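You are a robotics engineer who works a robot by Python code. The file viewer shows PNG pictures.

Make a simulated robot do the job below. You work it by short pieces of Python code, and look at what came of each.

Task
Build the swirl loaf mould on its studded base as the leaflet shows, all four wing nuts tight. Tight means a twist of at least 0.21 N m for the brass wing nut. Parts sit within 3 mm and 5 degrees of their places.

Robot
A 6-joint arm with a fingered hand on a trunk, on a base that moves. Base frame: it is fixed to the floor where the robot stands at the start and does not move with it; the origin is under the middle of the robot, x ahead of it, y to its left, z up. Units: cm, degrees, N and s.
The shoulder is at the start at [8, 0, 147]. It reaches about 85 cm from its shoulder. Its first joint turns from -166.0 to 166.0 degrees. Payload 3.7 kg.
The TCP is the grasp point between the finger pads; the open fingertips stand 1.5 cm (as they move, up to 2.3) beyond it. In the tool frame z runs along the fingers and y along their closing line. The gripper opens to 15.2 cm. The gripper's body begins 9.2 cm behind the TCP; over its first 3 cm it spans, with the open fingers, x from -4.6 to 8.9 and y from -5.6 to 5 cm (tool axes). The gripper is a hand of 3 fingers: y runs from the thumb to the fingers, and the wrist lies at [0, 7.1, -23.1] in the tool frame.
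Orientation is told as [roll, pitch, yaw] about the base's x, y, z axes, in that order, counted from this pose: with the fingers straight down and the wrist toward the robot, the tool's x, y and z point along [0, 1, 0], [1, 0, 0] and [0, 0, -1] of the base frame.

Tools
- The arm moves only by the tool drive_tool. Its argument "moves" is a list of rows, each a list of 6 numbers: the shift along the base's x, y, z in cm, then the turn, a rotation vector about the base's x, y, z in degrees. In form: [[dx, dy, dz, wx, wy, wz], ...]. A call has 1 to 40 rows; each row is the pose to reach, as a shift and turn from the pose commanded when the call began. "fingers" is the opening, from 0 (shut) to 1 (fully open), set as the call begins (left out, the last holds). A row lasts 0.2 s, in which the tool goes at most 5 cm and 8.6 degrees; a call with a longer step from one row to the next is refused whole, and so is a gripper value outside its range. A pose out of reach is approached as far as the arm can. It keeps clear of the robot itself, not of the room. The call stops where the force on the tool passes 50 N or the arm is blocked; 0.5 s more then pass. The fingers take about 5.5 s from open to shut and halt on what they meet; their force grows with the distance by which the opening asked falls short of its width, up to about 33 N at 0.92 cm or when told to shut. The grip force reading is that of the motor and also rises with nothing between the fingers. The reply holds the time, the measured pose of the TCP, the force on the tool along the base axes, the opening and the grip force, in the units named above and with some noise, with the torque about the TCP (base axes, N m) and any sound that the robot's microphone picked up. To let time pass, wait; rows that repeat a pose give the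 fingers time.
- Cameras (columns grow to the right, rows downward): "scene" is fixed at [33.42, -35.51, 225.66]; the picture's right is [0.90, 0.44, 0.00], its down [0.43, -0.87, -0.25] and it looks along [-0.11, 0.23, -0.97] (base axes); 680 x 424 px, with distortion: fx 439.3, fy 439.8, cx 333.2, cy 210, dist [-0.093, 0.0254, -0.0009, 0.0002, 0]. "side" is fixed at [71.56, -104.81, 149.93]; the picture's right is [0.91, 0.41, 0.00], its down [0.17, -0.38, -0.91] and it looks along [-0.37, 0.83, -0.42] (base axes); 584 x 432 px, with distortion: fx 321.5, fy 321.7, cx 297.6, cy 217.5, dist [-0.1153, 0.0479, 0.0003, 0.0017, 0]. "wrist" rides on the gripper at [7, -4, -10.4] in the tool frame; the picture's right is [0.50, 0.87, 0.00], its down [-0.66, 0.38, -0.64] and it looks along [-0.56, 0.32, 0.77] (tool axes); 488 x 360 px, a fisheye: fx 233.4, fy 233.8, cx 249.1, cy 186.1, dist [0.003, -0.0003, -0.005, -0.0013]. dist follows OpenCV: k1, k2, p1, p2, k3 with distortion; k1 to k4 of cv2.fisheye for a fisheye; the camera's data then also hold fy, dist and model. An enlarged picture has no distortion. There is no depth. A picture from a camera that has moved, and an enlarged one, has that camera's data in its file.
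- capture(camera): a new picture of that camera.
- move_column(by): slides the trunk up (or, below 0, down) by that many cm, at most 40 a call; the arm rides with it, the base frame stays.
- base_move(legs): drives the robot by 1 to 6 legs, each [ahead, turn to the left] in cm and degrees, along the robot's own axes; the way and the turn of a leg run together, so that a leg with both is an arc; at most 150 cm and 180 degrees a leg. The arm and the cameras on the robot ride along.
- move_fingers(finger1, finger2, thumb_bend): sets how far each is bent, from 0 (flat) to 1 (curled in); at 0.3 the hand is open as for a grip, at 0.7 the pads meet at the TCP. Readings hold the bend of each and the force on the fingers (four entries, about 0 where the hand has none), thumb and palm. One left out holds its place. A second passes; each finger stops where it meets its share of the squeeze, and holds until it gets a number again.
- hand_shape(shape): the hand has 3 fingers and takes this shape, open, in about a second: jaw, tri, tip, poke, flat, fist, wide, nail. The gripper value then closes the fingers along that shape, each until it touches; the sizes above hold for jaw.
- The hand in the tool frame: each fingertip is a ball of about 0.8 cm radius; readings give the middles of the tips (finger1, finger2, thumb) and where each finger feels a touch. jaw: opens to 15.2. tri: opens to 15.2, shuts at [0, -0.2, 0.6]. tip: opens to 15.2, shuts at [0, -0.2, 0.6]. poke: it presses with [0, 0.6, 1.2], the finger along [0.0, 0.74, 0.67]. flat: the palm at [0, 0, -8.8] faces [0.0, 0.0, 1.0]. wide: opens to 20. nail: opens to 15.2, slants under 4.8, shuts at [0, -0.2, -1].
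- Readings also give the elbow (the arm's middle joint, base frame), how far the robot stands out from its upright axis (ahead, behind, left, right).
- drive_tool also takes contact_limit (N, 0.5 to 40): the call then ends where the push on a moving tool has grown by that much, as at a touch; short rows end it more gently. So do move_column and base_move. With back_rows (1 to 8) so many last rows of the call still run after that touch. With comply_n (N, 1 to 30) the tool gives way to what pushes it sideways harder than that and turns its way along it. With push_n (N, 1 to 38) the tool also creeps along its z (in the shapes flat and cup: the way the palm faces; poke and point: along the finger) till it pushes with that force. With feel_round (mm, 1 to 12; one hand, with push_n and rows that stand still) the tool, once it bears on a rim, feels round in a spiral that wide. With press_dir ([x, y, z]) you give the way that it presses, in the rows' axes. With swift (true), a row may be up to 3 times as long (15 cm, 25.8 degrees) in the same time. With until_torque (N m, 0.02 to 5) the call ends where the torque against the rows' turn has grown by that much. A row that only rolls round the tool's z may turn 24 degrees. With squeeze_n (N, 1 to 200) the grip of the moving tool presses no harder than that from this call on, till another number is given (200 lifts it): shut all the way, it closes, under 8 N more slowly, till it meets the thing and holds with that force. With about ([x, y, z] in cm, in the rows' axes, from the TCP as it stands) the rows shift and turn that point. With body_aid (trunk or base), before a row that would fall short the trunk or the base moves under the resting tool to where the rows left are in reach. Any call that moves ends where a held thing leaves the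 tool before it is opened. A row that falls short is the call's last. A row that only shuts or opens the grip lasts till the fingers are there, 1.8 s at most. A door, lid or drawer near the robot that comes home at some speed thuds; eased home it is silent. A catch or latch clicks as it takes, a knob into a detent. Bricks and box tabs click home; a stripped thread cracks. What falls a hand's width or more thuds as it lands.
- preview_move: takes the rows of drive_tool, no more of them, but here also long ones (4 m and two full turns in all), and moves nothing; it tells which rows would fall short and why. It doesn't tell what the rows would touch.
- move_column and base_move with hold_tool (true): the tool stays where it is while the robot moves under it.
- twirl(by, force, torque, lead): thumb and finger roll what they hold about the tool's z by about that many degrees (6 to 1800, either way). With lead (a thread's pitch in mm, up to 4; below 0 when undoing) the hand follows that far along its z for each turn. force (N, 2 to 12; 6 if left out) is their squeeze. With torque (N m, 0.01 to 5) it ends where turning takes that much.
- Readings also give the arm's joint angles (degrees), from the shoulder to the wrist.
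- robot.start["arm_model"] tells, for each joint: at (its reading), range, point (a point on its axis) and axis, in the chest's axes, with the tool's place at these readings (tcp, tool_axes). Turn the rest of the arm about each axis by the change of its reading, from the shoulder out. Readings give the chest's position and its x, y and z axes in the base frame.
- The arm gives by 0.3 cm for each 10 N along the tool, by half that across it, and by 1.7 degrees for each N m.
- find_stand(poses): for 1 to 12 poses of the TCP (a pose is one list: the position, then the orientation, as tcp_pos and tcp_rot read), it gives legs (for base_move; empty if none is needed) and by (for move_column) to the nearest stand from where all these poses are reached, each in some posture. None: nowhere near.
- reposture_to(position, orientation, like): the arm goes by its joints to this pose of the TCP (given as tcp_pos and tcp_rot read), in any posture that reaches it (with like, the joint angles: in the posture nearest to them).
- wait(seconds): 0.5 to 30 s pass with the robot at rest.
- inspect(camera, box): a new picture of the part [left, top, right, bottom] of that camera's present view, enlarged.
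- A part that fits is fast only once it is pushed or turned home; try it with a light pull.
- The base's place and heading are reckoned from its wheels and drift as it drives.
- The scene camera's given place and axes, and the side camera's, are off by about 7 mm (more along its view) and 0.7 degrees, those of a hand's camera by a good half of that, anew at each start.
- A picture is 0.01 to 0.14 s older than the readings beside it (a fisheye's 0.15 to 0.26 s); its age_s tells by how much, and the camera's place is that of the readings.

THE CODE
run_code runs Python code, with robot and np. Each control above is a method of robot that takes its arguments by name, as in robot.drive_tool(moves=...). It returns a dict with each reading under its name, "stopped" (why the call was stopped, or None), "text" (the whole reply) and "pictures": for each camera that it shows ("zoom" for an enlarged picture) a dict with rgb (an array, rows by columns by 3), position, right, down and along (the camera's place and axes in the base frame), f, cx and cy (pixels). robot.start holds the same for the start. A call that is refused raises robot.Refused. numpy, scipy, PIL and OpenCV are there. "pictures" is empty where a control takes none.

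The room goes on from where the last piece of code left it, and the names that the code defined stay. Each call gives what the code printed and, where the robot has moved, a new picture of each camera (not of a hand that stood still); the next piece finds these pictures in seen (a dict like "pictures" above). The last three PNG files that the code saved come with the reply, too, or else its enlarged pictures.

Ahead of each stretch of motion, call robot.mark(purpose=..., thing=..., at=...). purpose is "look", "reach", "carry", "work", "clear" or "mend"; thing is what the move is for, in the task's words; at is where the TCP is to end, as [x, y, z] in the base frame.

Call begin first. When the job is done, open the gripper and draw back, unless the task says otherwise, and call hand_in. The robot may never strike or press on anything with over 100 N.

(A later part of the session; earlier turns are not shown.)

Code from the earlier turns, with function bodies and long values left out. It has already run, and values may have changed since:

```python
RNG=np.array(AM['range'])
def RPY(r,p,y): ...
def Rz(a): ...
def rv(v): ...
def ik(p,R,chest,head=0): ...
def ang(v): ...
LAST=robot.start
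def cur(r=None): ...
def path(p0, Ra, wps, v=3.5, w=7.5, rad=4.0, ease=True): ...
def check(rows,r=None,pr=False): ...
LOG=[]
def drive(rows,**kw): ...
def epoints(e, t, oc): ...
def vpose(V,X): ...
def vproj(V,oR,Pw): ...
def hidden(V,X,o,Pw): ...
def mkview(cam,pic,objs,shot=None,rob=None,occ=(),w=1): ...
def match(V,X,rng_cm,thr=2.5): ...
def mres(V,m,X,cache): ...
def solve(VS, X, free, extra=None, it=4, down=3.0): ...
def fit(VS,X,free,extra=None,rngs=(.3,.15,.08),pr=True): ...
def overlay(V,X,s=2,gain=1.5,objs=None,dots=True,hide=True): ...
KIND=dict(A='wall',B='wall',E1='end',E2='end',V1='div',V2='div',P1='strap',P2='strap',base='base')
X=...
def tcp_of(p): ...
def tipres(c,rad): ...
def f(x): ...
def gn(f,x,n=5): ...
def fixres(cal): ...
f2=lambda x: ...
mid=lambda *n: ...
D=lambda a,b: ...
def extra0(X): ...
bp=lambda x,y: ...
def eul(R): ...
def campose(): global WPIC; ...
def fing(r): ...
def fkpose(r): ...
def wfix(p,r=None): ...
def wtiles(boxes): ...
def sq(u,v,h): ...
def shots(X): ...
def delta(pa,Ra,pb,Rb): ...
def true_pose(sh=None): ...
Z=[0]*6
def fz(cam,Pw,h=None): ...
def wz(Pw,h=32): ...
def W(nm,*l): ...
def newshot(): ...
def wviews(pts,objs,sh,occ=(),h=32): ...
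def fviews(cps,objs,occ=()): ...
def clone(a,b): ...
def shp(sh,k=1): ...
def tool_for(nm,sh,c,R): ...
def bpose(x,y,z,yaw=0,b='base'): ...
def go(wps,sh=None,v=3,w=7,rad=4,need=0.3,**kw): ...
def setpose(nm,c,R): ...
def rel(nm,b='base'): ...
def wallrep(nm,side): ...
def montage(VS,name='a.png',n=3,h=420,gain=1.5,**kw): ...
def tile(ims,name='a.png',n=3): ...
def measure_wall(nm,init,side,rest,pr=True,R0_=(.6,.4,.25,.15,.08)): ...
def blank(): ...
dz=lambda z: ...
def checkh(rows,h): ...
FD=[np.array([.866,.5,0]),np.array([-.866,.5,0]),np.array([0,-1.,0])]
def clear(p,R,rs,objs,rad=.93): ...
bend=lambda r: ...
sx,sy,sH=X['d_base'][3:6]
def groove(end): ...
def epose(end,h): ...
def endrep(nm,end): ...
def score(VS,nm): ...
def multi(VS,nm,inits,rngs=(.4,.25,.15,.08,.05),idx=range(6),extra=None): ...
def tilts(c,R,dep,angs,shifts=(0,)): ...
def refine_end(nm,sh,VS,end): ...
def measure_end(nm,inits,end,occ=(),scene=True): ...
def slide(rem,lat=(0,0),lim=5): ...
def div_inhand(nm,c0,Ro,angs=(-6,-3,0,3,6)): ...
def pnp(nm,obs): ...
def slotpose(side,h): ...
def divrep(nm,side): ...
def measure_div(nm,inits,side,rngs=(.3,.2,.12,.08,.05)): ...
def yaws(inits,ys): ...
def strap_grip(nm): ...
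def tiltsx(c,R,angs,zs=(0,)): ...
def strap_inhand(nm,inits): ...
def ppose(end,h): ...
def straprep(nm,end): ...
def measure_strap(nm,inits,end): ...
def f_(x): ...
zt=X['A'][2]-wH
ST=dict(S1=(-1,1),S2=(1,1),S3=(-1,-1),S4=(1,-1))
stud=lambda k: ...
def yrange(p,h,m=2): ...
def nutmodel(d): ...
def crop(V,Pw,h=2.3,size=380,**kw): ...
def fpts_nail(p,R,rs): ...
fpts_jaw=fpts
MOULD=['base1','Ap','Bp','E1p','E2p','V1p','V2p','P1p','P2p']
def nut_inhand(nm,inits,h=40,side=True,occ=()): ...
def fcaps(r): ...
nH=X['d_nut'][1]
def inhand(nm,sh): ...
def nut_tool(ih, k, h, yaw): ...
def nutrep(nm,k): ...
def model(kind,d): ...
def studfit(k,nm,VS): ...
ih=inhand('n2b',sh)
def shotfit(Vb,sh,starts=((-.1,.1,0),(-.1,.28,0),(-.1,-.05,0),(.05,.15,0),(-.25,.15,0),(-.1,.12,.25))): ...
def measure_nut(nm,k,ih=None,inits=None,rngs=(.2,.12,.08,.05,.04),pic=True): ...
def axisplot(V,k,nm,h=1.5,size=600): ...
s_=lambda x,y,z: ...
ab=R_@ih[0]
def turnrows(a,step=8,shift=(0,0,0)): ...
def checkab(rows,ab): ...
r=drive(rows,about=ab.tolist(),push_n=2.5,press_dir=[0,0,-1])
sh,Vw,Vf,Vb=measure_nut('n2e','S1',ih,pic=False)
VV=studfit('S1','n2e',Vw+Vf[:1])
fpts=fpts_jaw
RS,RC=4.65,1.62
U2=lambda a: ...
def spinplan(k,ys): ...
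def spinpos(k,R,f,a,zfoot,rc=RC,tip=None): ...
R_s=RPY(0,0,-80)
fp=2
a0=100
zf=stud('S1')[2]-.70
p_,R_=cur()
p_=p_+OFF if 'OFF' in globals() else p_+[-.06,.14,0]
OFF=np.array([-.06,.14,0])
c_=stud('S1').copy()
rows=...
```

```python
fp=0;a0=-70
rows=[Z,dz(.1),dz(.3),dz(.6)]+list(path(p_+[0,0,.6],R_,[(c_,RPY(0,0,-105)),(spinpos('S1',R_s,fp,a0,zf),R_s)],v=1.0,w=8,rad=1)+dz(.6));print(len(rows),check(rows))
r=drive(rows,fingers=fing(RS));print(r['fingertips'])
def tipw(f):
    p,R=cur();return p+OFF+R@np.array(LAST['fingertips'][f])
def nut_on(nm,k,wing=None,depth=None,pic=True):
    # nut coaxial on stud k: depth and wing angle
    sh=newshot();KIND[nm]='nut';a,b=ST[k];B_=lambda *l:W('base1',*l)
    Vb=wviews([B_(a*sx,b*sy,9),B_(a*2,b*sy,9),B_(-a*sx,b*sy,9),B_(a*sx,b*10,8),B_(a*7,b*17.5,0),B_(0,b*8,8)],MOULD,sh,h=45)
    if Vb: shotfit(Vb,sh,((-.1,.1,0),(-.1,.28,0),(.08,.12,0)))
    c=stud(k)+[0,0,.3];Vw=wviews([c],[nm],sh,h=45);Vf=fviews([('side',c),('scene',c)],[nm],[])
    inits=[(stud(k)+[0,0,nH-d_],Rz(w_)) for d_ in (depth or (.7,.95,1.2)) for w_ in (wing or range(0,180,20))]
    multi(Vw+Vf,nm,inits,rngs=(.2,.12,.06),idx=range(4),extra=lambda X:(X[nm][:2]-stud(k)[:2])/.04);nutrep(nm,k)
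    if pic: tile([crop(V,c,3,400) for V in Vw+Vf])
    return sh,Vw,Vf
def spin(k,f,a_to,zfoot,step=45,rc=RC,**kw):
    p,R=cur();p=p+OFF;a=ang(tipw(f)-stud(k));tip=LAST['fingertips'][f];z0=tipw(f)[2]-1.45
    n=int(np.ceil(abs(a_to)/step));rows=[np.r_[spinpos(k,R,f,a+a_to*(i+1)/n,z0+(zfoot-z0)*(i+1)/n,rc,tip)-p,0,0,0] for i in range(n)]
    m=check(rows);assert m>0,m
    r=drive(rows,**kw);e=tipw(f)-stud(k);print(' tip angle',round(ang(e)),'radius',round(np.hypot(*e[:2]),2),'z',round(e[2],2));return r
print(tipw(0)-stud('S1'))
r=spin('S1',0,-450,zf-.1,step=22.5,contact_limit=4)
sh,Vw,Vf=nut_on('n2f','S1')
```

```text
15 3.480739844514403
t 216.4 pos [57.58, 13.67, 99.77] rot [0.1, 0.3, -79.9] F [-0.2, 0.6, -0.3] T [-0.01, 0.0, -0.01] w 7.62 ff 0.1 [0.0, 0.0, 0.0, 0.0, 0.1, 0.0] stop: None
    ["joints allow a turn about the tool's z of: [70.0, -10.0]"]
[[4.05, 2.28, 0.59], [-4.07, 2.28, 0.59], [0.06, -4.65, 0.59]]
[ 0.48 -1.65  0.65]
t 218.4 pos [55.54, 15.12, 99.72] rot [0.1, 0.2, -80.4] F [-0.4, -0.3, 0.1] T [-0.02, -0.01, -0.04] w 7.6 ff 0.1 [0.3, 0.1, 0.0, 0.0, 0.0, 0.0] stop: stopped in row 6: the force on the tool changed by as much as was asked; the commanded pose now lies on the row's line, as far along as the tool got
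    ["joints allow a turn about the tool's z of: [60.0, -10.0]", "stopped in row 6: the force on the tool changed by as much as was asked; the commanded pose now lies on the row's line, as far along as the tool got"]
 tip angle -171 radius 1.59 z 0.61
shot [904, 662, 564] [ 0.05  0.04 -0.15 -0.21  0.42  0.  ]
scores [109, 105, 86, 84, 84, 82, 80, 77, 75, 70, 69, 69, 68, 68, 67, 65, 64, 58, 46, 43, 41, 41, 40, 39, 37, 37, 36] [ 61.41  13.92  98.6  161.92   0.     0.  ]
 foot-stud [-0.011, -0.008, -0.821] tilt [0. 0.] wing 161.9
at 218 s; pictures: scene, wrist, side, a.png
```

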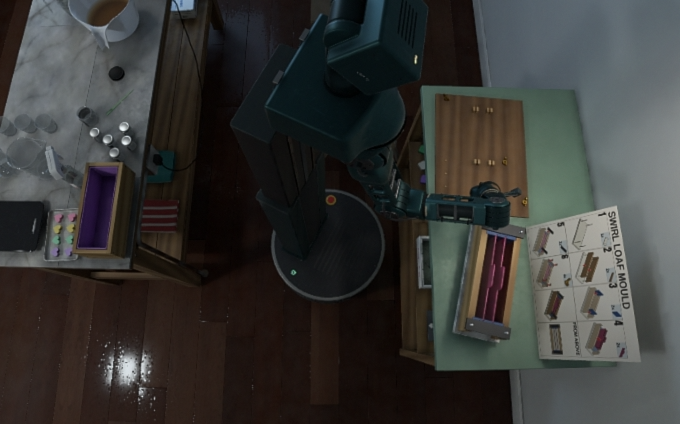

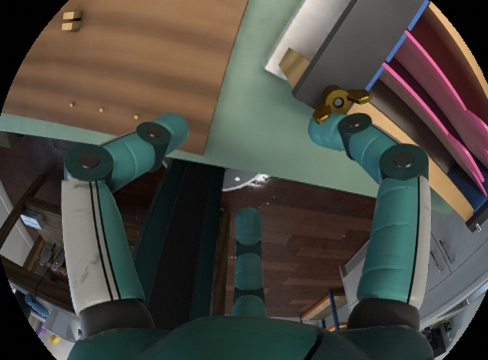

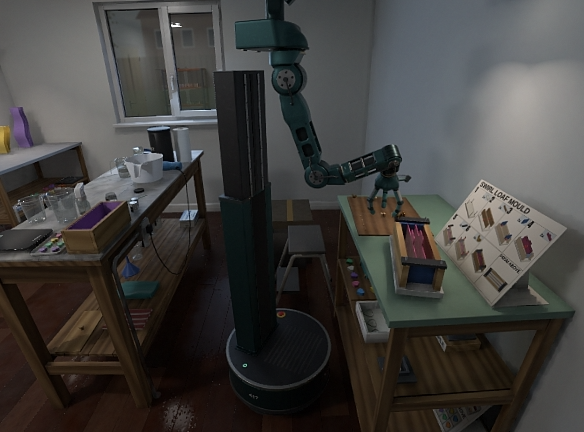

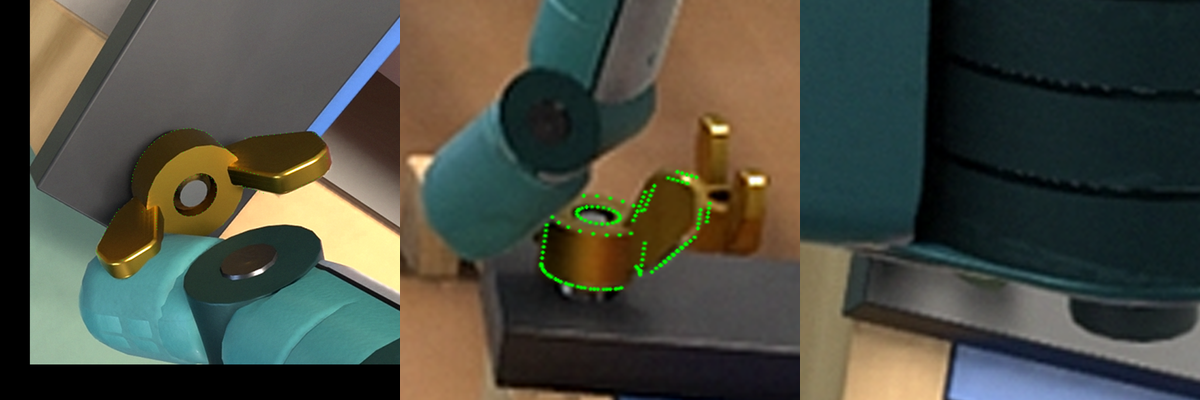

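```python
zf=stud('S1')[2]-.8
p,R=cur();p=p+OFF;tip=LAST['fingertips'][0]
rows=[np.r_[spinpos('S1',R,0,a,zf+.3,1.65,tip)-p,0,0,0] for a in (-176,-195,-217,-240,-262)]
r=drive(rows,contact_limit=9);e=tipw(0)-stud('S1');print(ang(e),e)
sh,Vw,Vf=nut_on('n2g','S1',wing=range(0,180,20),depth=(.8,))
```

```text
t 220.1 pos [56.7, 16.81, 100.21] rot [0.1, 0.2, -80.0] F [-3.1, -1.4, 2.6] T [-0.09, -0.1, -0.09] w 7.47 ff 0.0 [3.4, 0.0, 0.1, 0.0, 0.0, 0.0] stop: None
    ['touch: [[4.83, 2.69, 0.38], -, -]', "joints allow a turn about the tool's z of: [60.0, -10.0]"]
115.99155066709382 [-0.77  1.58  1.05]
shot [602, 578, 384] [-0.03  0.35 -0.09 -0.39  0.35  0.02]
scores [40, 31, 31, 30, 28, 26, 24, 23, 17] [61.38 13.93 98.56 12.29  0.    0.  ]
 foot-stud [-0.048, -0.002, -0.856] tilt [0. 0.] wing 12.3
at 220 s; pictures: scene, wrist, side, a.png
```

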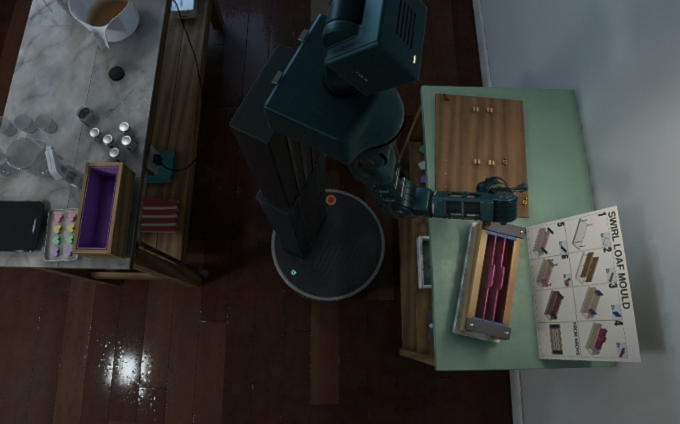

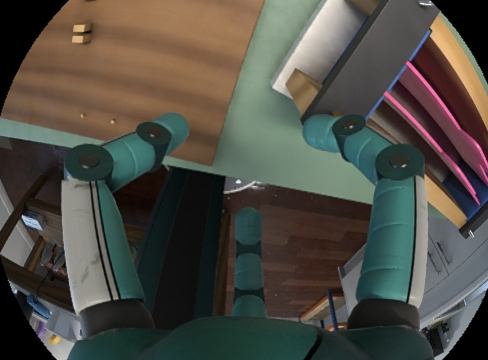

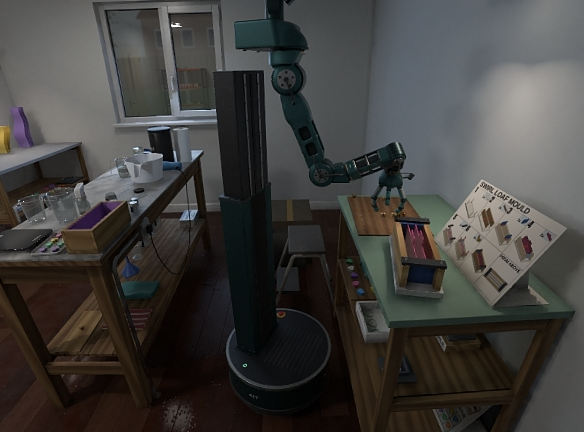

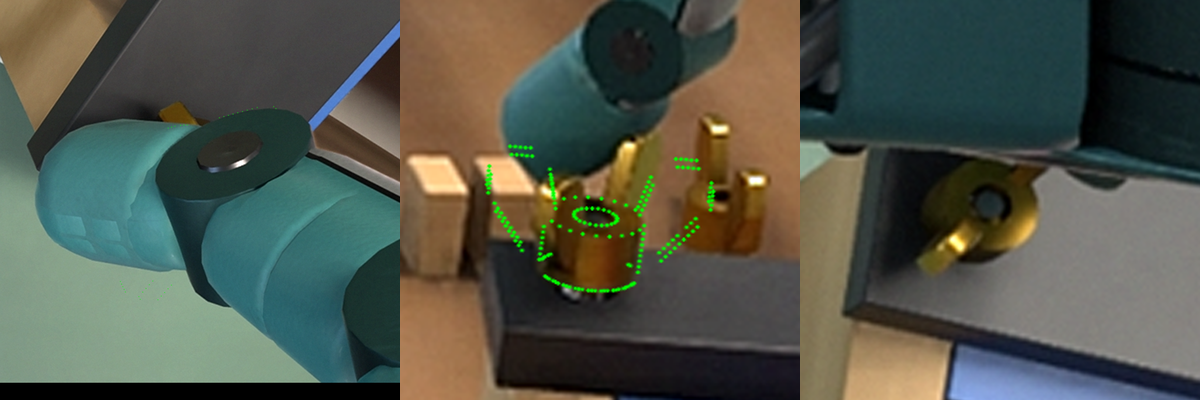

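```python
sh,Vw,Vf=nut_on('n2g','S1',wing=(70,80,90),depth=(.8,.9),pic=False);print(LAST['fingertips'])
def spin(k,f,a_to,zfoot,step=30,rc=1.68,h=1.72,a=None,pitch=0,**kw):
    p,R=cur();p=p+OFF;a=ang(tipw(f)-stud(k)) if a is None else a
    n=int(np.ceil(abs(a_to)/step));rows=[np.r_[spinpos(k,R,f,a+a_to*(i+1)/n,zfoot+h-1.45+pitch*a_to*(i+1)/n/360,rc)-p,0,0,0] for i in range(n)]
    m=check(rows);assert m>0,m
    r=drive(rows,**kw);e=tipw(f)-stud(k);print(' tip angle',round(ang(e)),'radius',round(np.hypot(*e[:2]),2),'z',round(e[2],2));return r
r=spin('S1',0,-400,zf-.03,pitch=.1,contact_limit=9)
a_=ang(tipw(0)-stud('S1'))
sh,Vw,Vf=nut_on('n2h','S1',wing=[a_-x for x in (20,35,50,70,100,130)],depth=(.9,1.1))
```

```text
shot [570, 563, 362] [-0.01  0.36 -0.09 -0.42  0.39 -0.  ]
scores [37, 37, 30, 25, 24, 23] [61.37 13.93 98.57 68.99  0.    0.  ]
 foot-stud [-0.055, 0.001, -0.847] tilt [0. 0.] wing 69.0
[[3.7, 2.11, 0.64], [-4.07, 2.28, 0.59], [0.06, -4.65, 0.59]]
t 225.1 pos [57.36, 17.04, 99.9] rot [0.1, 0.1, -79.8] F [-1.4, 0.9, 1.3] T [-0.03, -0.04, 0.04] w 7.58 ff 0.1 [2.1, 0.1, 0.0, 0.0, 0.1, 0.0] stop: None
    ['touch: [[4.7, 3.32, 0.11], -, -]', "joints allow a turn about the tool's z of: [60.0, -20.0]"]
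 tip angle 86 radius 1.7 z 0.87
shot [772, 589, 481] [-0.07  0.29 -0.16 -0.1  -0.11 -0.09]
scores [49, 41, 36, 36, 30, 30, 30, 30, 28, 24, 24, 15] [61.37 13.93 98.45 22.68  0.    0.  ]
 foot-stud [-0.054, 0.001, -0.964] tilt [0. 0.] wing 22.7
at 226 s; pictures: scene, wrist, side, a.png
```

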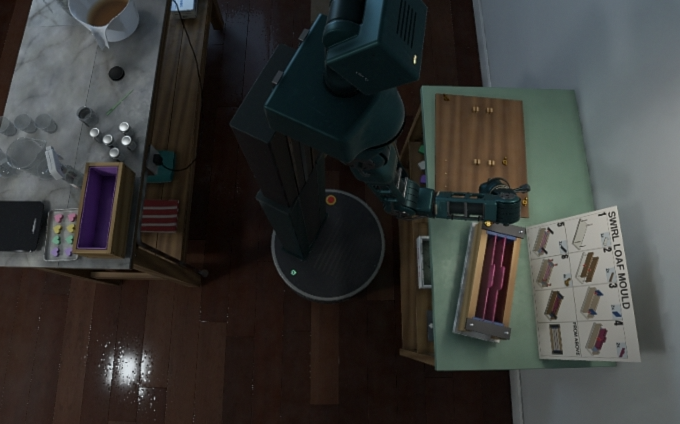

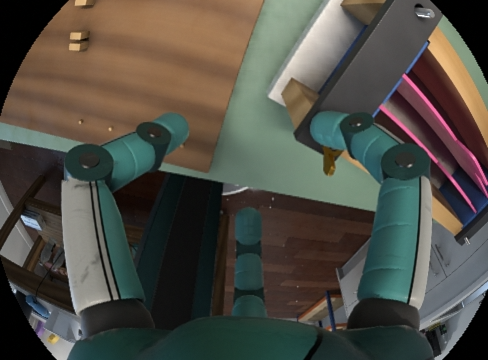

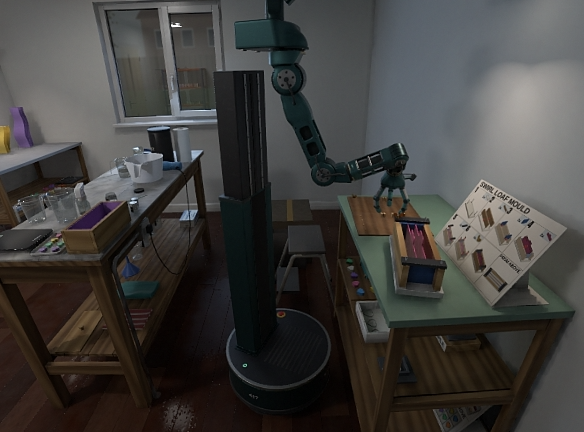

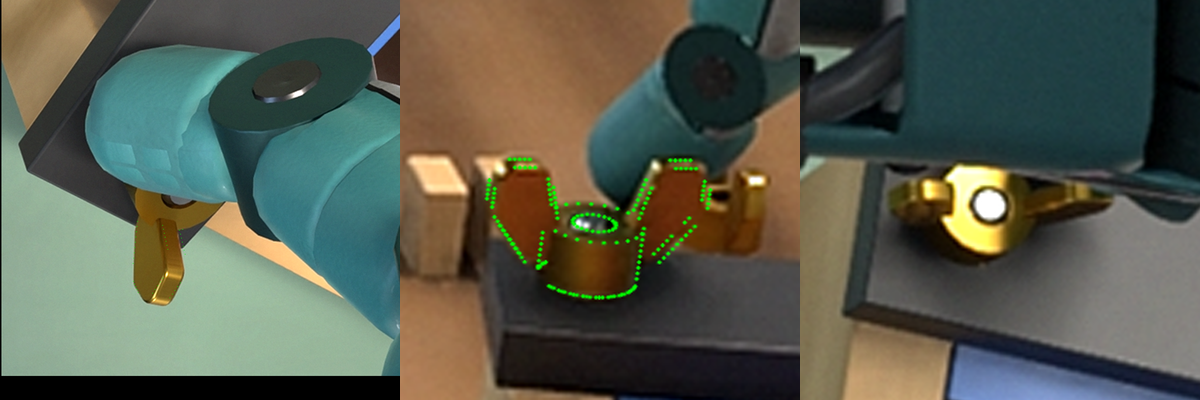

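```python
zf=stud('S1')[2]-.96
r=spin('S1',0,-1200,zf,pitch=.085,contact_limit=9,a=76)
a_=ang(tipw(0)-stud('S1'))
sh,Vw,Vf=nut_on('n2i','S1',wing=[a_-x for x in (10,25,40,55,70,100,130)],depth=(1.1,1.24))
```

```text
t 240.2 pos [58.74, 15.68, 99.47] rot [0.1, 0.3, -79.2] F [-0.5, -0.6, -0.6] T [0.01, -0.01, -0.01] w 8.06 ff 0.1 [0.1, 0.0, 0.1, 0.0, 0.0, 0.1] stop: stopped in row 40: the force on the tool changed by as much as was asked; the commanded pose now lies on the row's line, as far along as the tool got
    ["joints allow a turn about the tool's z of: [70.0, -10.0]", "stopped in row 40: the force on the tool changed by as much as was asked; the commanded pose now lies on the row's line, as far along as the tool got"]
 tip angle 5 radius 2.39 z 0.41
shot [727, 429, 418] [-0.17  0.43 -0.05 -0.45 -0.    0.36]
scores [129, 128, 127, 127, 101, 101, 88, 88, 86, 85, 84, 82, 82, 77] [ 61.35  13.93  98.22 -12.22   0.     0.  ]
 foot-stud [-0.076, -0.005, -1.202] tilt [0. 0.] wing 167.8
at 240 s; pictures: scene, wrist, side, a.png
```

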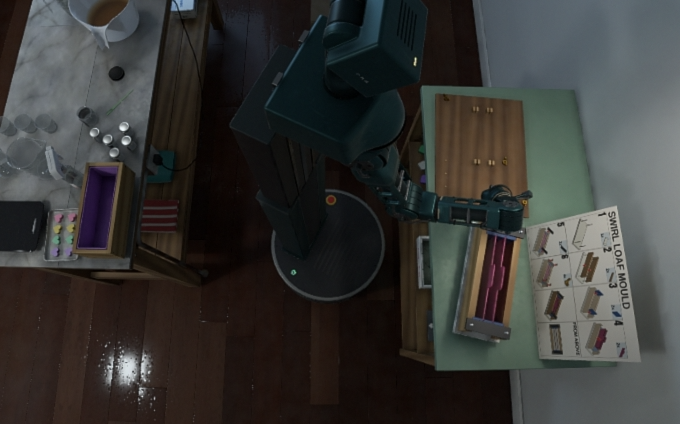

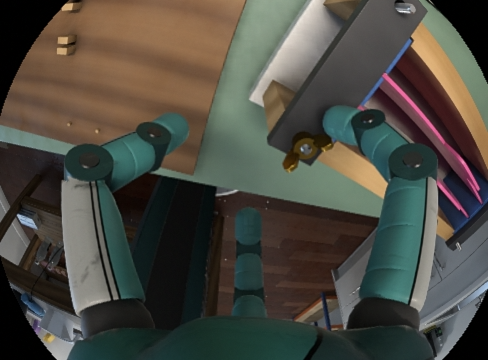

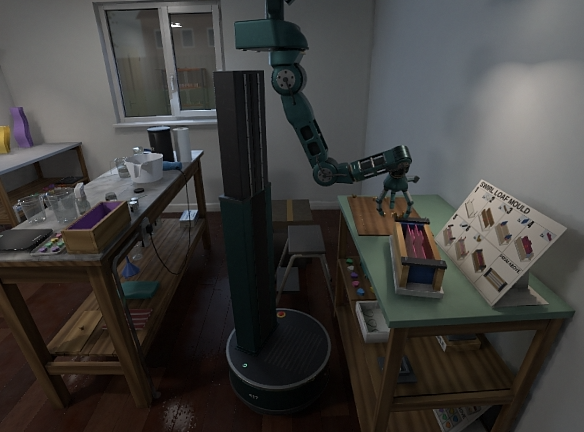

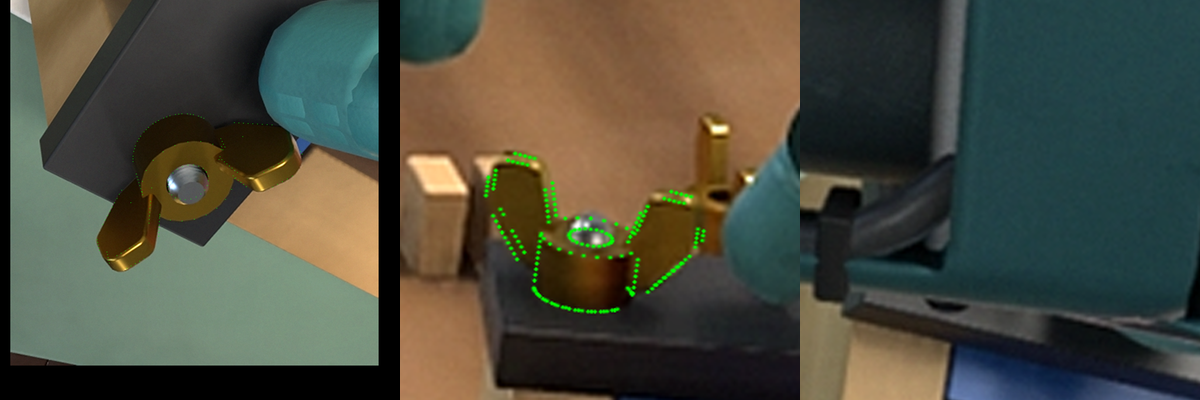

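```python
import inspect as I
print(FD,RS,RC,OFF,nH,zt)
ims=[robot.capture(camera=c)['pictures'][c]['rgb'] for c in ('scene','side','wrist')]
from PIL import Image
for c,im in zip(('scene','side','wrist'),ims): Image.fromarray(im).resize((im.shape[1]*2,im.shape[0]*2),Image.LANCZOS).save('/tmp/now_%s.png'%c)
```

```text
[array([0.87, 0.5 , 0.  ]), array([-0.87,  0.5 ,  0.  ]), array([ 0., -1.,  0.])] 4.65 1.62 [-0.06  0.14  0.  ] 0.8943330059791528 86.72166520036393
at 240 s; pictures: now_scene.png, now_side.png, now_wrist.png
```

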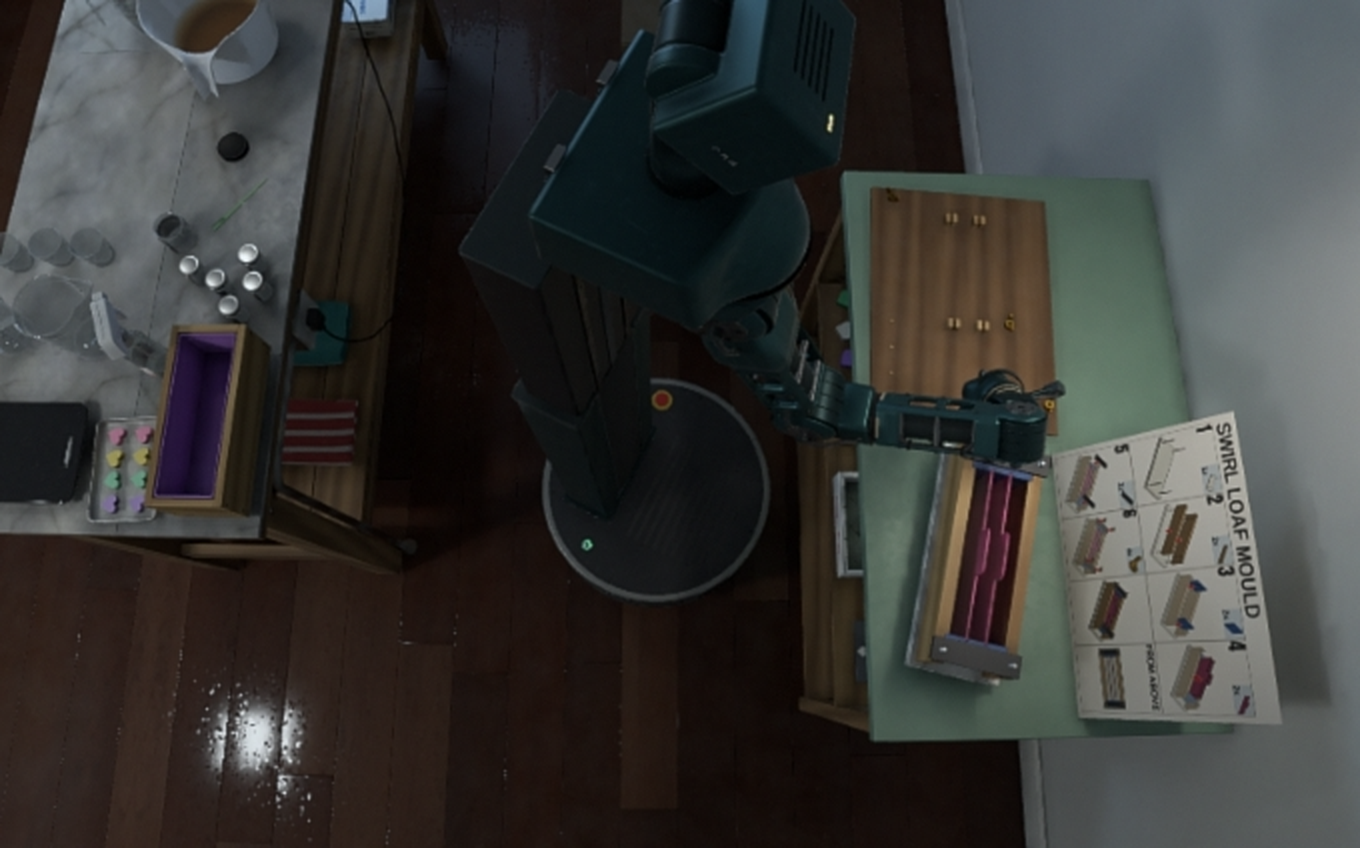

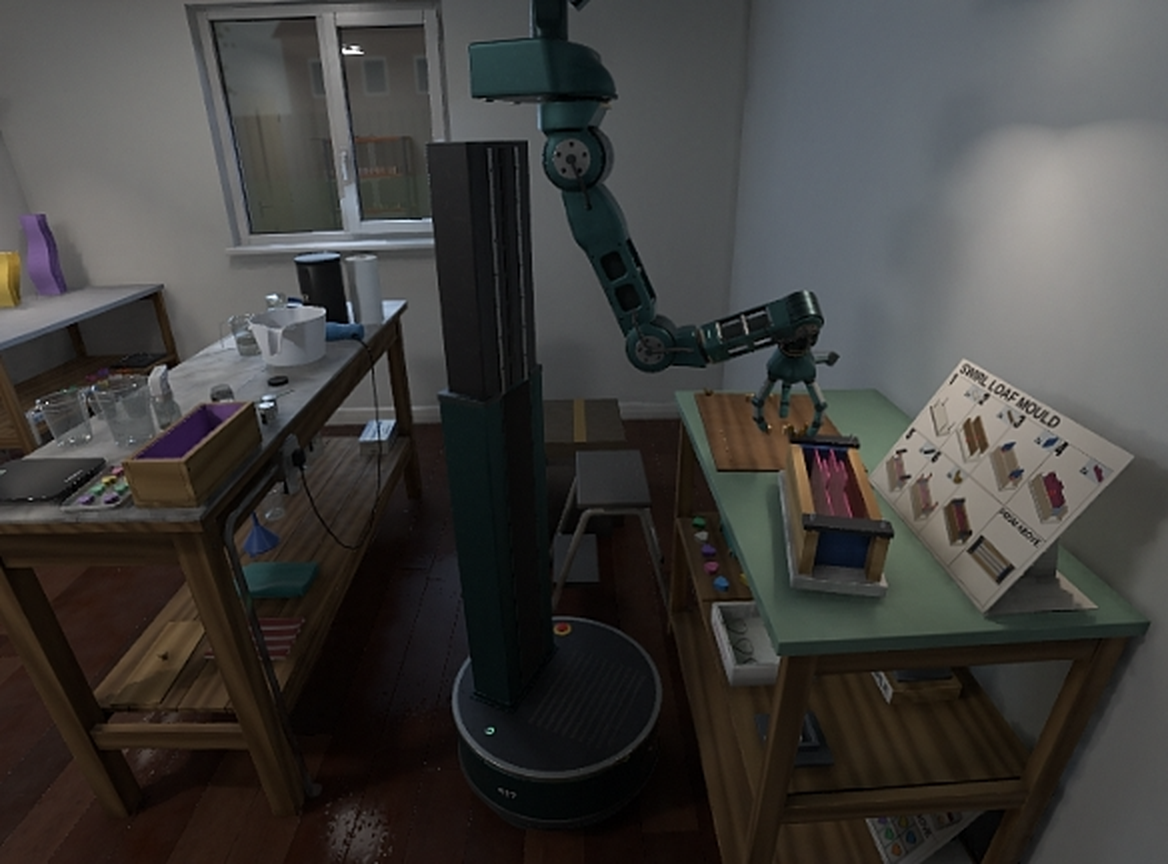

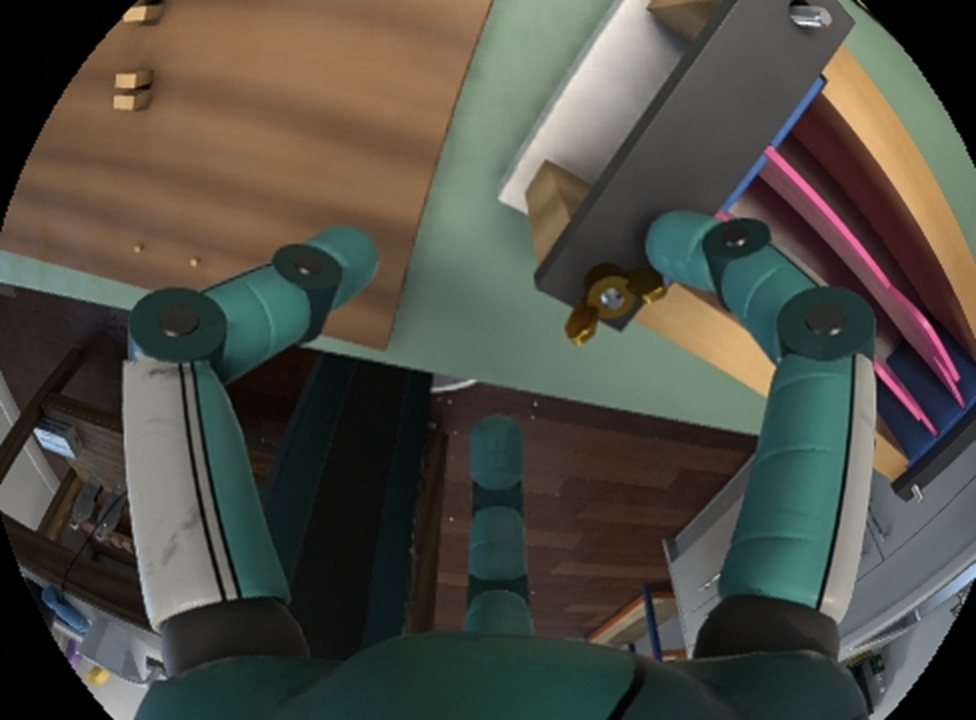

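```python
for i,(n,r) in enumerate(LOG):
    if n in('move_fingers','hand_shape') or i>len(LOG)-24: print(i,n,r['clock'],r['shape'],r['tcp_pos'],r['tcp_rot'],r['gripper_width'],r['bend'],r['fingertips'],r['finger forces'],r['force'],r['wrist_torque'],{k:v for k,v in r.items() if 'touch' in k})
print(RNG)
ch=np.array(LAST['chest position'])
for y in (-45,-50,-55,-60,-65,-70,-140,-145,-150,-155):
    R=RPY(0,0,y);out=[]
    for z in (97.67,99.27,100.8):
        p=stud('S1')+R@FD[2]*.87;p[2]=z;so=ik(p,R,ch);out.append((round(so[0][0],1),so[0][1].round(0).tolist()))
    print(y,out)
```

```text
0.67]]}
75 drive_tool 176.1 nail [72.96, -13.88, 96.55] [-1.2, 0.1, -139.3] 4.22 [0.61, 0.66, 0.51] [[2.85, 1.57, -0.86], [-2.37, 1.24, -1.11], [-0.03, -2.91, -1.01]] [7.9, 5.1, 0.1, 0.0, 2.9, 0.0] [-0.4, -0.4, 0.3] [-0.04, 0.0, 0.02] {'touch': [[2.34, 1.39, -0.88], [-1.51, 1.42, -0.47], [0.62, -2.48, -0.75]]}
76 drive_tool 177.4 nail [72.99, -13.97, 96.85] [-1.3, 0.0, -139.3] 5.5 [0.58, 0.58, 0.43] [[3.19, 1.8, -0.47], [-3.1, 1.82, -0.49], [0.02, -3.51, -0.58]] [0.0, 1.2, 0.1, 0.0, 0.0, 0.0] [-0.2, 0.1, 1.8] [0.03, 0.07, 0.03] {'touch': [None, [-2.61, 2.02, 0.35], None]}
77 drive_tool 181.2 nail [60.99, 26.19, 89.36] [0.0, 0.1, -121.7] 5.5 [0.58, 0.58, 0.45] [[3.08, 1.84, -0.6], [-3.1, 1.82, -0.49], [0.05, -3.52, -0.46]] [0.0, 0.1, 0.0, 0.1, 0.0, 0.0] [0.4, 0.0, 1.1] [-0.02, -0.02, -0.02] {}
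78 drive_tool 182.9 nail [58.06, 25.04, 87.31] [-0.1, -0.1, -122.7] 5.5 [0.58, 0.58, 0.45] [[3.08, 1.84, -0.6], [-3.1, 1.82, -0.49], [0.05, -3.52, -0.46]] [0.0, 0.0, 0.0, 0.0, 0.0, 0.2] [-0.1, 0.1, 0.3] [-0.01, 0.03, 0.04] {}
79 drive_tool 184.1 nail [58.1, 24.85, 86.88] [-0.1, 0.0, -122.8] 5.13 [0.62, 0.63, 0.5] [[2.7, 1.5, -0.82], [-2.64, 1.48, -0.84], [0.02, -3.11, -0.75]] [6.5, 4.3, 0.1, 0.0, 2.6, 0.1] [0.0, -0.6, 1.2] [-0.08, 0.01, 0.03] {'touch': [[2.21, 1.27, -0.77], [-1.99, 1.8, -0.45], [0.61, -2.71, -0.72]]}
80 drive_tool 184.5 nail [58.08, 24.84, 86.86] [-0.1, -0.1, -122.7] 4.14 [0.62, 0.63, 0.5] [[2.7, 1.5, -0.82], [-2.64, 1.48, -0.84], [0.02, -3.11, -0.75]] [6.0, 3.8, 0.1, 0.1, 2.7, 0.0] [0.2, -0.2, 2.2] [-0.05, 0.04, 0.01] {'touch': [[2.17, 1.25, -0.79], [-2.0, 1.8, -0.63], [0.63, -2.68, -0.74]]}
81 drive_tool 188.2 nail [66.41, 15.72, 99.03] [0.1, 0.4, -137.8] 4.14 [0.62, 0.63, 0.51] [[2.7, 1.5, -0.82], [-2.64, 1.48, -0.84], [0.08, -2.94, -0.82]] [6.1, 3.5, 0.1, 0.1, 2.5, 0.1] [0.0, -0.4, -0.6] [0.02, 0.02, -0.01] {'touch': [[2.15, 1.32, -0.73], [-1.93, 1.8, -0.64], [0.57, -2.71, -0.6]]}
82 drive_tool 190.6 nail [66.16, 15.94, 96.57] [-0.2, -0.4, -137.3] 4.13 [0.62, 0.63, 0.51] [[2.7, 1.5, -0.82], [-2.64, 1.48, -0.84], [0.08, -2.94, -0.82]] [6.1, 3.5, 0.1, 0.1, 2.7, 0.0] [0.5, 0.2, -1.0] [-0.03, 0.01, -0.01] {'touch': [[2.29, 1.38, -0.84], [-1.96, 1.73, -0.63], [0.6, -2.59, -0.63]]}
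83 drive_tool 191.9 nail [66.15, 15.87, 97.06] [-0.2, -0.4, -137.3] 5.43 [0.58, 0.58, 0.45] [[3.09, 1.79, -0.52], [-3.1, 1.72, -0.43], [0.03, -3.58, -0.5]] [0.1, 0.0, 0.0, 0.0, 0.1, 0.0] [0.9, -0.3, 0.8] [-0.01, -0.02, -0.02] {}
84 drive_tool 193.0 nail [66.15, 15.84, 100.16] [-0.2, -0.4, -137.3] 5.5 [0.58, 0.58, 0.46] [[3.09, 1.79, -0.52], [-3.1, 1.72, -0.43], [0.03, -3.58, -0.5]] [0.0, 0.0, 0.0, 0.0, 0.0, 0.1] [0.2, -0.4, 0.1] [0.0, -0.01, 0.0] {}
85 drive_tool 196.7 nail [48.96, 36.54, 89.46] [0.1, -0.3, -31.8] 3.29 [0.67, 0.67, 0.53] [[2.1, 1.2, -1.05], [-2.1, 1.14, -1.04], [0.02, -2.37, -1.02]] [0.0, 0.0, 0.0, 0.0, 0.1, 0.1] [0.5, 0.5, -0.2] [-0.02, 0.0, -0.01] {}
86 drive_tool 198.7 nail [48.94, 36.81, 86.66] [-0.3, 0.1, -30.8] 3.29 [0.67, 0.67, 0.53] [[2.1, 1.2, -1.05], [-2.1, 1.14, -1.04], [0.02, -2.37, -1.02]] [0.5, 0.0, 0.1, 0.0, 1.1, 0.0] [-0.3, -0.1, 0.9] [0.03, 0.02, 0.0] {'touch': [[2.13, 1.22, -0.21], None, [-0.03, -2.32, -0.18]]}
87 drive_tool 200.2 nail [48.94, 36.75, 86.6] [-0.3, 0.0, -30.8] 1.54 [0.72, 0.73, 0.58] [[1.29, 0.71, -1.04], [-1.24, 0.71, -1.08], [0.02, -1.49, -1.12]] [5.0, 2.4, 0.1, 0.0, 1.7, 0.0] [0.6, -0.1, 0.3] [0.04, 0.02, -0.01] {'touch': [[0.99, 0.49, -0.9], [-0.65, 0.91, -1.13], [0.57, -1.1, -1.17]]}
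88 drive_tool 204.7 nail [61.51, 13.81, 98.72] [0.7, 0.3, -67.9] 1.38 [0.72, 0.73, 0.58] [[1.33, 0.66, -0.96], [-1.24, 0.71, -1.08], [0.02, -1.49, -1.12]] [4.3, 2.9, 0.0, 0.0, 1.7, 0.1] [0.1, 0.1, 0.7] [-0.02, 0.01, 0.0] {'touch': [[0.83, 0.41, -1.06], [-0.63, 0.89, -1.01], [0.57, -1.07, -1.03]]}
89 drive_tool 206.9 nail [61.28, 13.83, 98.41] [3.9, -2.0, -65.7] 1.38 [0.72, 0.73, 0.58] [[1.33, 0.66, -0.96], [-1.05, 0.66, -1.07], [0.02, -1.49, -1.12]] [4.8, 3.0, 0.0, 0.0, 2.0, 0.0] [-0.3, 0.1, 1.4] [0.01, 0.01, 0.01] {'touch': [[0.72, 0.35, -1.0], [-0.63, 0.87, -1.08], [0.6, -1.16, -1.09]]}
90 drive_tool 208.4 nail [61.29, 13.8, 98.11] [3.9, -2.0, -65.7] 1.37 [0.72, 0.73, 0.58] [[1.33, 0.66, -0.96], [-1.05, 0.66, -1.07], [0.02, -1.49, -1.12]] [4.4, 2.7, 0.1, 0.0, 1.9, 0.0] [0.8, 1.1, 0.3] [0.0, 0.03, -0.02] {'touch': [[0.79, 0.43, -1.0], [-0.58, 0.89, -1.08], [0.6, -1.12, -0.99]]}
91 drive_tool 211.4 nail [61.46, 13.91, 97.61] [4.0, -2.1, -149.8] 1.43 [0.72, 0.73, 0.59] [[1.33, 0.66, -0.96], [-1.05, 0.55, -1.09], [-0.02, -1.36, -1.08]] [4.3, 3.1, 0.0, 0.1, 4.4, 0.1] [-1.2, 3.6, 2.0] [-0.02, -0.02, 0.02] {'touch': [[0.76, 0.4, -1.05], [-0.46, 0.68, -1.03], [0.42, -1.15, -1.15]]}
92 drive_tool 216.4 nail [57.58, 13.67, 99.77] [0.1, 0.3, -79.9] 7.62 [0.5, 0.5, 0.5] [[4.05, 2.28, 0.59], [-4.07, 2.28, 0.59], [0.06, -4.65, 0.59]] [0.0, 0.0, 0.0, 0.0, 0.1, 0.0] [-0.2, 0.6, -0.3] [-0.01, 0.0, -0.01] {}
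93 drive_tool 218.4 nail [55.54, 15.12, 99.72] [0.1, 0.2, -80.4] 7.6 [0.5, 0.5, 0.5] [[4.05, 2.28, 0.59], [-4.07, 2.28, 0.59], [0.06, -4.65, 0.59]] [0.3, 0.1, 0.0, 0.0, 0.0, 0.0] [-0.4, -0.3, 0.1] [-0.02, -0.01, -0.04] {}
94 drive_tool 220.1 nail [56.7, 16.81, 100.21] [0.1, 0.2, -80.0] 7.47 [0.52, 0.5, 0.5] [[3.7, 2.11, 0.64], [-4.07, 2.28, 0.59], [0.06, -4.65, 0.59]] [3.4, 0.0, 0.1, 0.0, 0.0, 0.0] [-3.1, -1.4, 2.6] [-0.09, -0.1, -0.09] {'touch': [[4.83, 2.69, 0.38], None, None]}
95 drive_tool 225.1 nail [57.36, 17.04, 99.9] [0.1, 0.1, -79.8] 7.58 [0.51, 0.5, 0.5] [[3.9, 2.28, 0.51], [-4.07, 2.28, 0.59], [0.06, -4.65, 0.59]] [2.1, 0.1, 0.0, 0.0, 0.1, 0.0] [-1.4, 0.9, 1.3] [-0.03, -0.04, 0.04] {'touch': [[4.7, 3.32, 0.11], None, None]}
96 drive_tool 240.2 nail [58.74, 15.68, 99.47] [0.1, 0.3, -79.2] 8.06 [0.45, 0.5, 0.5] [[4.72, 2.61, 0.53], [-4.07, 2.28, 0.59], [0.06, -4.65, 0.59]] [0.1, 0.0, 0.1, 0.0, 0.0, 0.1] [-0.5, -0.6, -0.6] [0.01, -0.01, -0.01] {}
[[-164.  164.]
 [ -66.  124.]
 [   0.    0.]
 [   2.  147.]
 [-164.  164.]
 [-115.   55.]
 [-172.  172.]]
-45 [(np.float64(-5.3), [-12.0, 26.0, 0.0, 76.0, 39.0, -120.0, 72.0]), (np.float64(-7.8), [-12.0, 27.0, 0.0, 79.0, 40.0, -123.0, 75.0]), (np.float64(-10.1), [-12.0, 27.0, 0.0, 82.0, 41.0, -125.0, 77.0])]
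-50 [(np.float64(-2.9), [-12.0, 26.0, 0.0, 78.0, 40.0, -118.0, 77.0]), (np.float64(-5.3), [-12.0, 26.0, 0.0, 80.0, 41.0, -120.0, 79.0]), (np.float64(-7.6), [-12.0, 26.0, 0.0, 83.0, 42.0, -123.0, 82.0])]
-55 [(np.float64(-0.4), [-12.0, 25.0, 0.0, 79.0, 41.0, -115.0, 81.0]), (np.float64(-2.8), [-12.0, 25.0, 0.0, 82.0, 42.0, -118.0, 83.0]), (np.float64(-5.0), [-12.0, 26.0, 0.0, 84.0, 43.0, -120.0, 86.0])]
-60 [(np.float64(2.2), [-12.0, 24.0, 0.0, 81.0, 41.0, -113.0, 85.0]), (np.float64(-0.2), [-12.0, 24.0, 0.0, 83.0, 42.0, -115.0, 88.0]), (np.float64(-2.4), [-12.0, 25.0, 0.0, 86.0, 43.0, -117.0, 90.0])]
-65 [(np.float64(4.9), [-11.0, 23.0, 0.0, 82.0, 42.0, -110.0, 89.0]), (np.float64(2.5), [-11.0, 23.0, 0.0, 85.0, 43.0, -113.0, 92.0]), (np.float64(0.2), [-11.0, 24.0, 0.0, 87.0, 43.0, -115.0, 94.0])]
-70 [(np.float64(7.5), [-11.0, 22.0, 0.0, 84.0, 42.0, -107.0, 94.0]), (np.float64(5.1), [-11.0, 22.0, 0.0, 86.0, 43.0, -110.0, 96.0]), (np.float64(2.9), [-11.0, 23.0, 0.0, 89.0, 43.0, -112.0, 98.0])]
-140 [(np.float64(15.1), [-16.0, 11.0, 0.0, 99.0, 16.0, -74.0, 157.0]), (np.float64(14.2), [-16.0, 12.0, 0.0, 102.0, 15.0, -77.0, 158.0]), (np.float64(13.3), [-16.0, 13.0, 0.0, 104.0, 15.0, -80.0, 159.0])]
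-145 [(np.float64(9.6), [-17.0, 11.0, 0.0, 100.0, 12.0, -73.0, 162.0]), (np.float64(8.9), [-17.0, 12.0, 0.0, 102.0, 12.0, -76.0, 163.0]), (np.float64(8.2), [-17.0, 13.0, 0.0, 105.0, 12.0, -79.0, 164.0])]
-150 [(np.float64(3.9), [-18.0, 11.0, 0.0, 100.0, 8.0, -72.0, 168.0]), (np.float64(3.4), [-18.0, 12.0, 0.0, 103.0, 8.0, -75.0, 169.0]), (np.float64(3.0), [-18.0, 12.0, 0.0, 105.0, 8.0, -78.0, 169.0])]
-155 [(np.float64(-1.8), [-19.0, 11.0, 0.0, 100.0, 4.0, -71.0, 174.0]), (np.float64(-2.1), [-19.0, 11.0, 0.0, 103.0, 4.0, -75.0, 174.0]), (np.float64(-2.3), [-19.0, 12.0, 0.0, 105.0, 4.0, -78.0, 174.0])]
at 240 s; pictures: none, as the robot has not moved
```

```python
ZS=stud('S1')[2]-1.22
def cpos(k,R,third,r,h):
    p=stud(k)+R@FD[third]*r/2;p[2]=ZS+h-1.0;return p
R=RPY(0,0,-64);pt=cpos('S1',R,2,2.4,3.1)
p,Ra=cur();rows=path(p+OFF,Ra,[(pt,R)],v=.45,w=2.8);rows=np.vstack([rows,rows[-1:],rows[-1:]]);print(len(rows),check(rows),pt)
robot.mark(purpose='reach',thing='wing nut on the first stud',at=pt.round(2).tolist())
r=drive(rows,fingers=fing(2.5),squeeze_n=200,contact_limit=8)
sh,Vw,Vf=nut_on('n2','S1',wing=[160,168,176],depth=(1.2,))
print(X[sh],[ (tipw(f)-stud('S1')).round(2).tolist() for f in range(3)])
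```

```text
10 1.844592778170309 [60.9  15.01 99.4 ]
t 242.7 pos [60.92, 14.96, 99.38] rot [0.1, -0.2, -64.4] F [0.8, -0.4, -0.6] T [0.04, 0.01, -0.01] w 3.04 ff 0.0 [0.1, 0.0, 0.0, 0.1, 0.0, 0.0] stop: None
    ['mean force: [-0.22, 0.0, -0.22]', "joints allow a turn about the tool's z of: [80.0, 0.0]"]
shot [525, 485, 397] [-0.16  0.15 -0.02 -0.2   0.06  0.3 ]
scores [108, 108, 103] [ 61.34  13.93  98.22 168.09   0.     0.  ]
 foot-stud [-0.08, -0.005, -1.194] tilt [0. 0.] wing 168.1
[-0.16  0.15 -0.02 -0.2   0.06  0.3 ] [[1.81, 1.01, 1.86], [-1.83, -0.68, 1.87], [-1.53, 3.28, 1.84]]
at 243 s; pictures: scene, wrist, side, a.png
```

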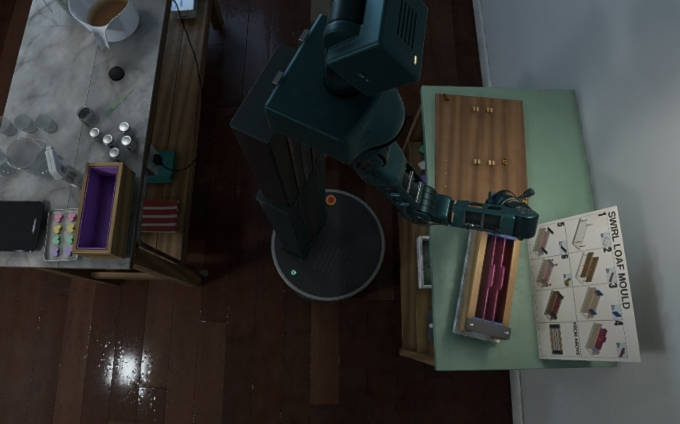

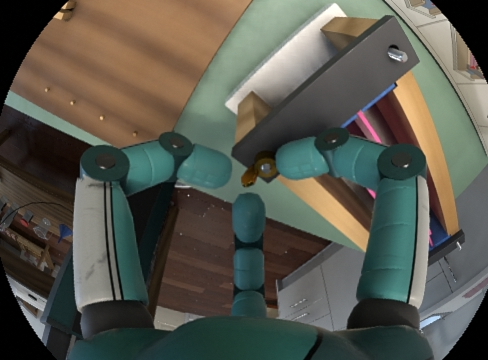

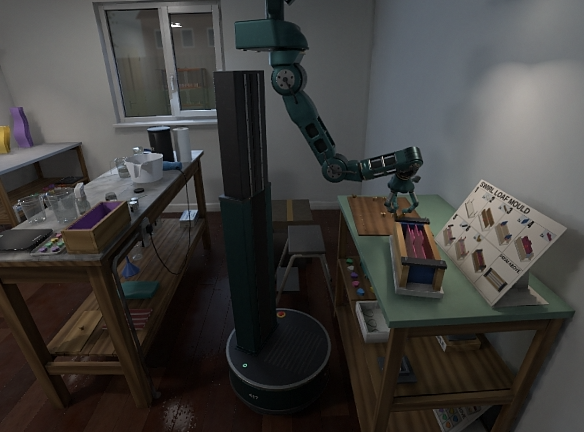

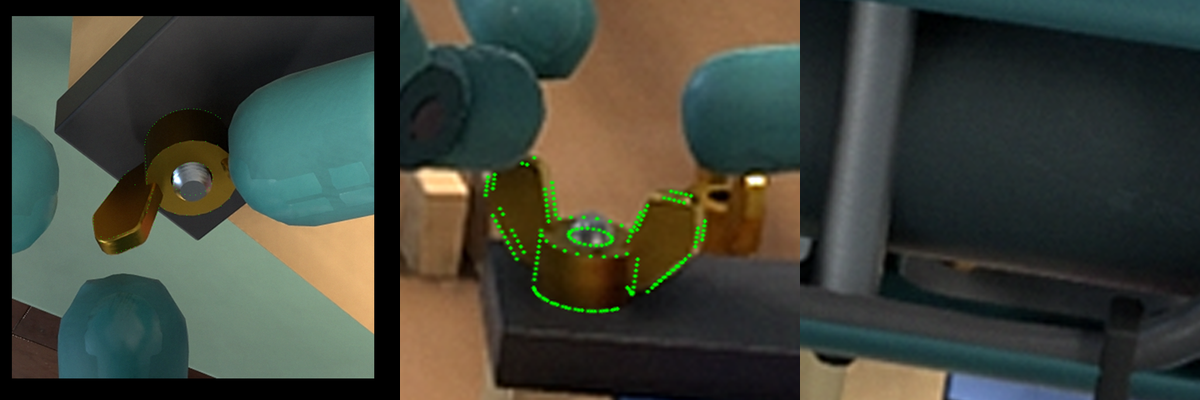

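```python
def nutframe(k,w):
    return [(Rz(-w)@(tipw(f)-stud(k))+[0,0,1.22]).round(2).tolist() for f in range(3)]
def studtorque(k,r=None):
    r=r or LAST;p,R=cur(r);F=np.array(r.get('mean force',r['force']));T=np.array(r['wrist_torque'])
    return round(float(T[2]+np.cross((p+OFF-stud(k))/100,F)[2]),3)
R=RPY(0,0,-62);pt=cpos('S1',R,2,2.36,1.3)
p,Ra=cur();d=delta(p+OFF,Ra,pt,R);rows=[np.r_[d[:2],d[2]*t,d[3:]*min(1,t*1.5)] for t in (.25,.5,.75,1)];print(check(rows))
robot.mark(purpose='reach',thing='wing nut on the first stud',at=pt.round(2).tolist())
r=drive(rows,contact_limit=5);print(nutframe('S1',-12),r.get('touch'))
if r['stopped'] is None:
    p,Ra=cur();ab=-Ra@FD[2]*.9;sft=stud('S1')-(p+OFF+ab);sft[2]=0
    rows=[np.r_[sft*min(1,(i+1)/2),0,0,-2.0*max(0,i-1)] for i in range(40)];print(sft,checkab(rows,ab))
    robot.mark(purpose='work',thing='wing nut on the first stud',at=(p+sft).round(2).tolist())
    r=drive(rows,fingers=fing(1.9),about=ab.round(3).tolist(),until_torque=.27)
    print(r['text']);print(studtorque('S1'))
sh,Vw,Vf=nut_on('n2','S1',depth=(1.2,));print(nutframe('S1',X['n2'][3]))
```

```text
2.2743679407932973
t 243.9 pos [61.06, 14.83, 97.72] rot [-0.3, 0.2, -61.7] F [0.0, -0.3, -0.6] T [-0.03, -0.01, -0.02] w 3.16 ff 0.0 [0.1, 0.0, 0.0, 0.0, 0.0, 0.0] stop: None
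    ["joints allow a turn about the tool's z of: [90.0, 0.0]"]
[[1.71, 1.37, 1.4], [-1.4, -1.36, 1.45], [-2.15, 2.77, 1.46]] None
[-0.   -0.25  0.  ] 2.872587434868464
t 250.6 pos [61.5, 14.77, 97.66] rot [0.2, -0.2, -96.4] F [-0.8, 2.7, 0.4] T [-0.07, -0.03, 0.23] w 2.13 ff 0.1 [7.7, 6.5, 0.0, 0.1, 0.1, 0.1] stop: stopped in row 21: the torque grew by the amount asked; the commanded pose is now the measured one
    ['touch: [[1.45, 1.52, -1.07], [-1.37, 0.39, -0.89], -]', "joints allow a turn about the tool's z of: [50.0, -40.0]", 'stopped in row 21: the torque grew by the amount asked; the commanded pose is now the measured one']
clock: 250.6
tcp_pos: [61.5, 14.77, 97.66]
tcp_rot: [0.2, -0.2, -96.4]
force: [-0.8, 2.7, 0.4]
wrist_torque: [-0.07, -0.03, 0.23]
gripper_width: 2.13
finger_force: 0.1
shape: nail
bend: [0.71, 0.71, 0.57]
finger forces: [7.7, 6.5, 0.0, 0.1, 0.1, 0.1]
fingertips: [[1.61, 0.91, -0.98], [-1.56, 0.91, -1.04], [-0.03, -1.89, -1.01]]
touch: [[1.45, 1.52, -1.07], [-1.37, 0.39, -0.89], -]
joint angles: [-11.3, 17.0, 0.0, 91.1, 37.6, -92.7, 115.0]
elbow: [35.11, 2.63, 116.01]
joints allow a turn about the tool's z of: [50.0, -40.0]
trunk travel left (down, up): [-83.5, 0.5]
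robot x, y, heading: [14.09, -0.14, -0.1]
stands out: [57.4, 26.8, 30.4, 30.4]
chest position: [14.12, 0.08, 147.52]
chest axes: [[1.0, 0.0025, 0.0001], [-0.0025, 1.0, -0.0004], [-0.0001, 0.0004, 1.0]]
stopped in row 21: the torque grew by the amount asked; the commanded pose is now the measured one
0.238
shot [435, 396, 374] [-0.11  0.1  -0.31  0.06  0.02  0.06]
scores [59, 49, 48, 45, 45, 43, 42, 40, 35] [ 61.42  13.92  98.18 145.1    0.     0.  ]
 foot-stud [-0.003, -0.014, -1.238] tilt [0. 0.] wing 145.1
[[-1.3, -0.78, 1.35], [1.49, 0.73, 1.39], [1.48, -2.46, 1.36]]
at 251 s; pictures: scene, wrist, side, a.png
```

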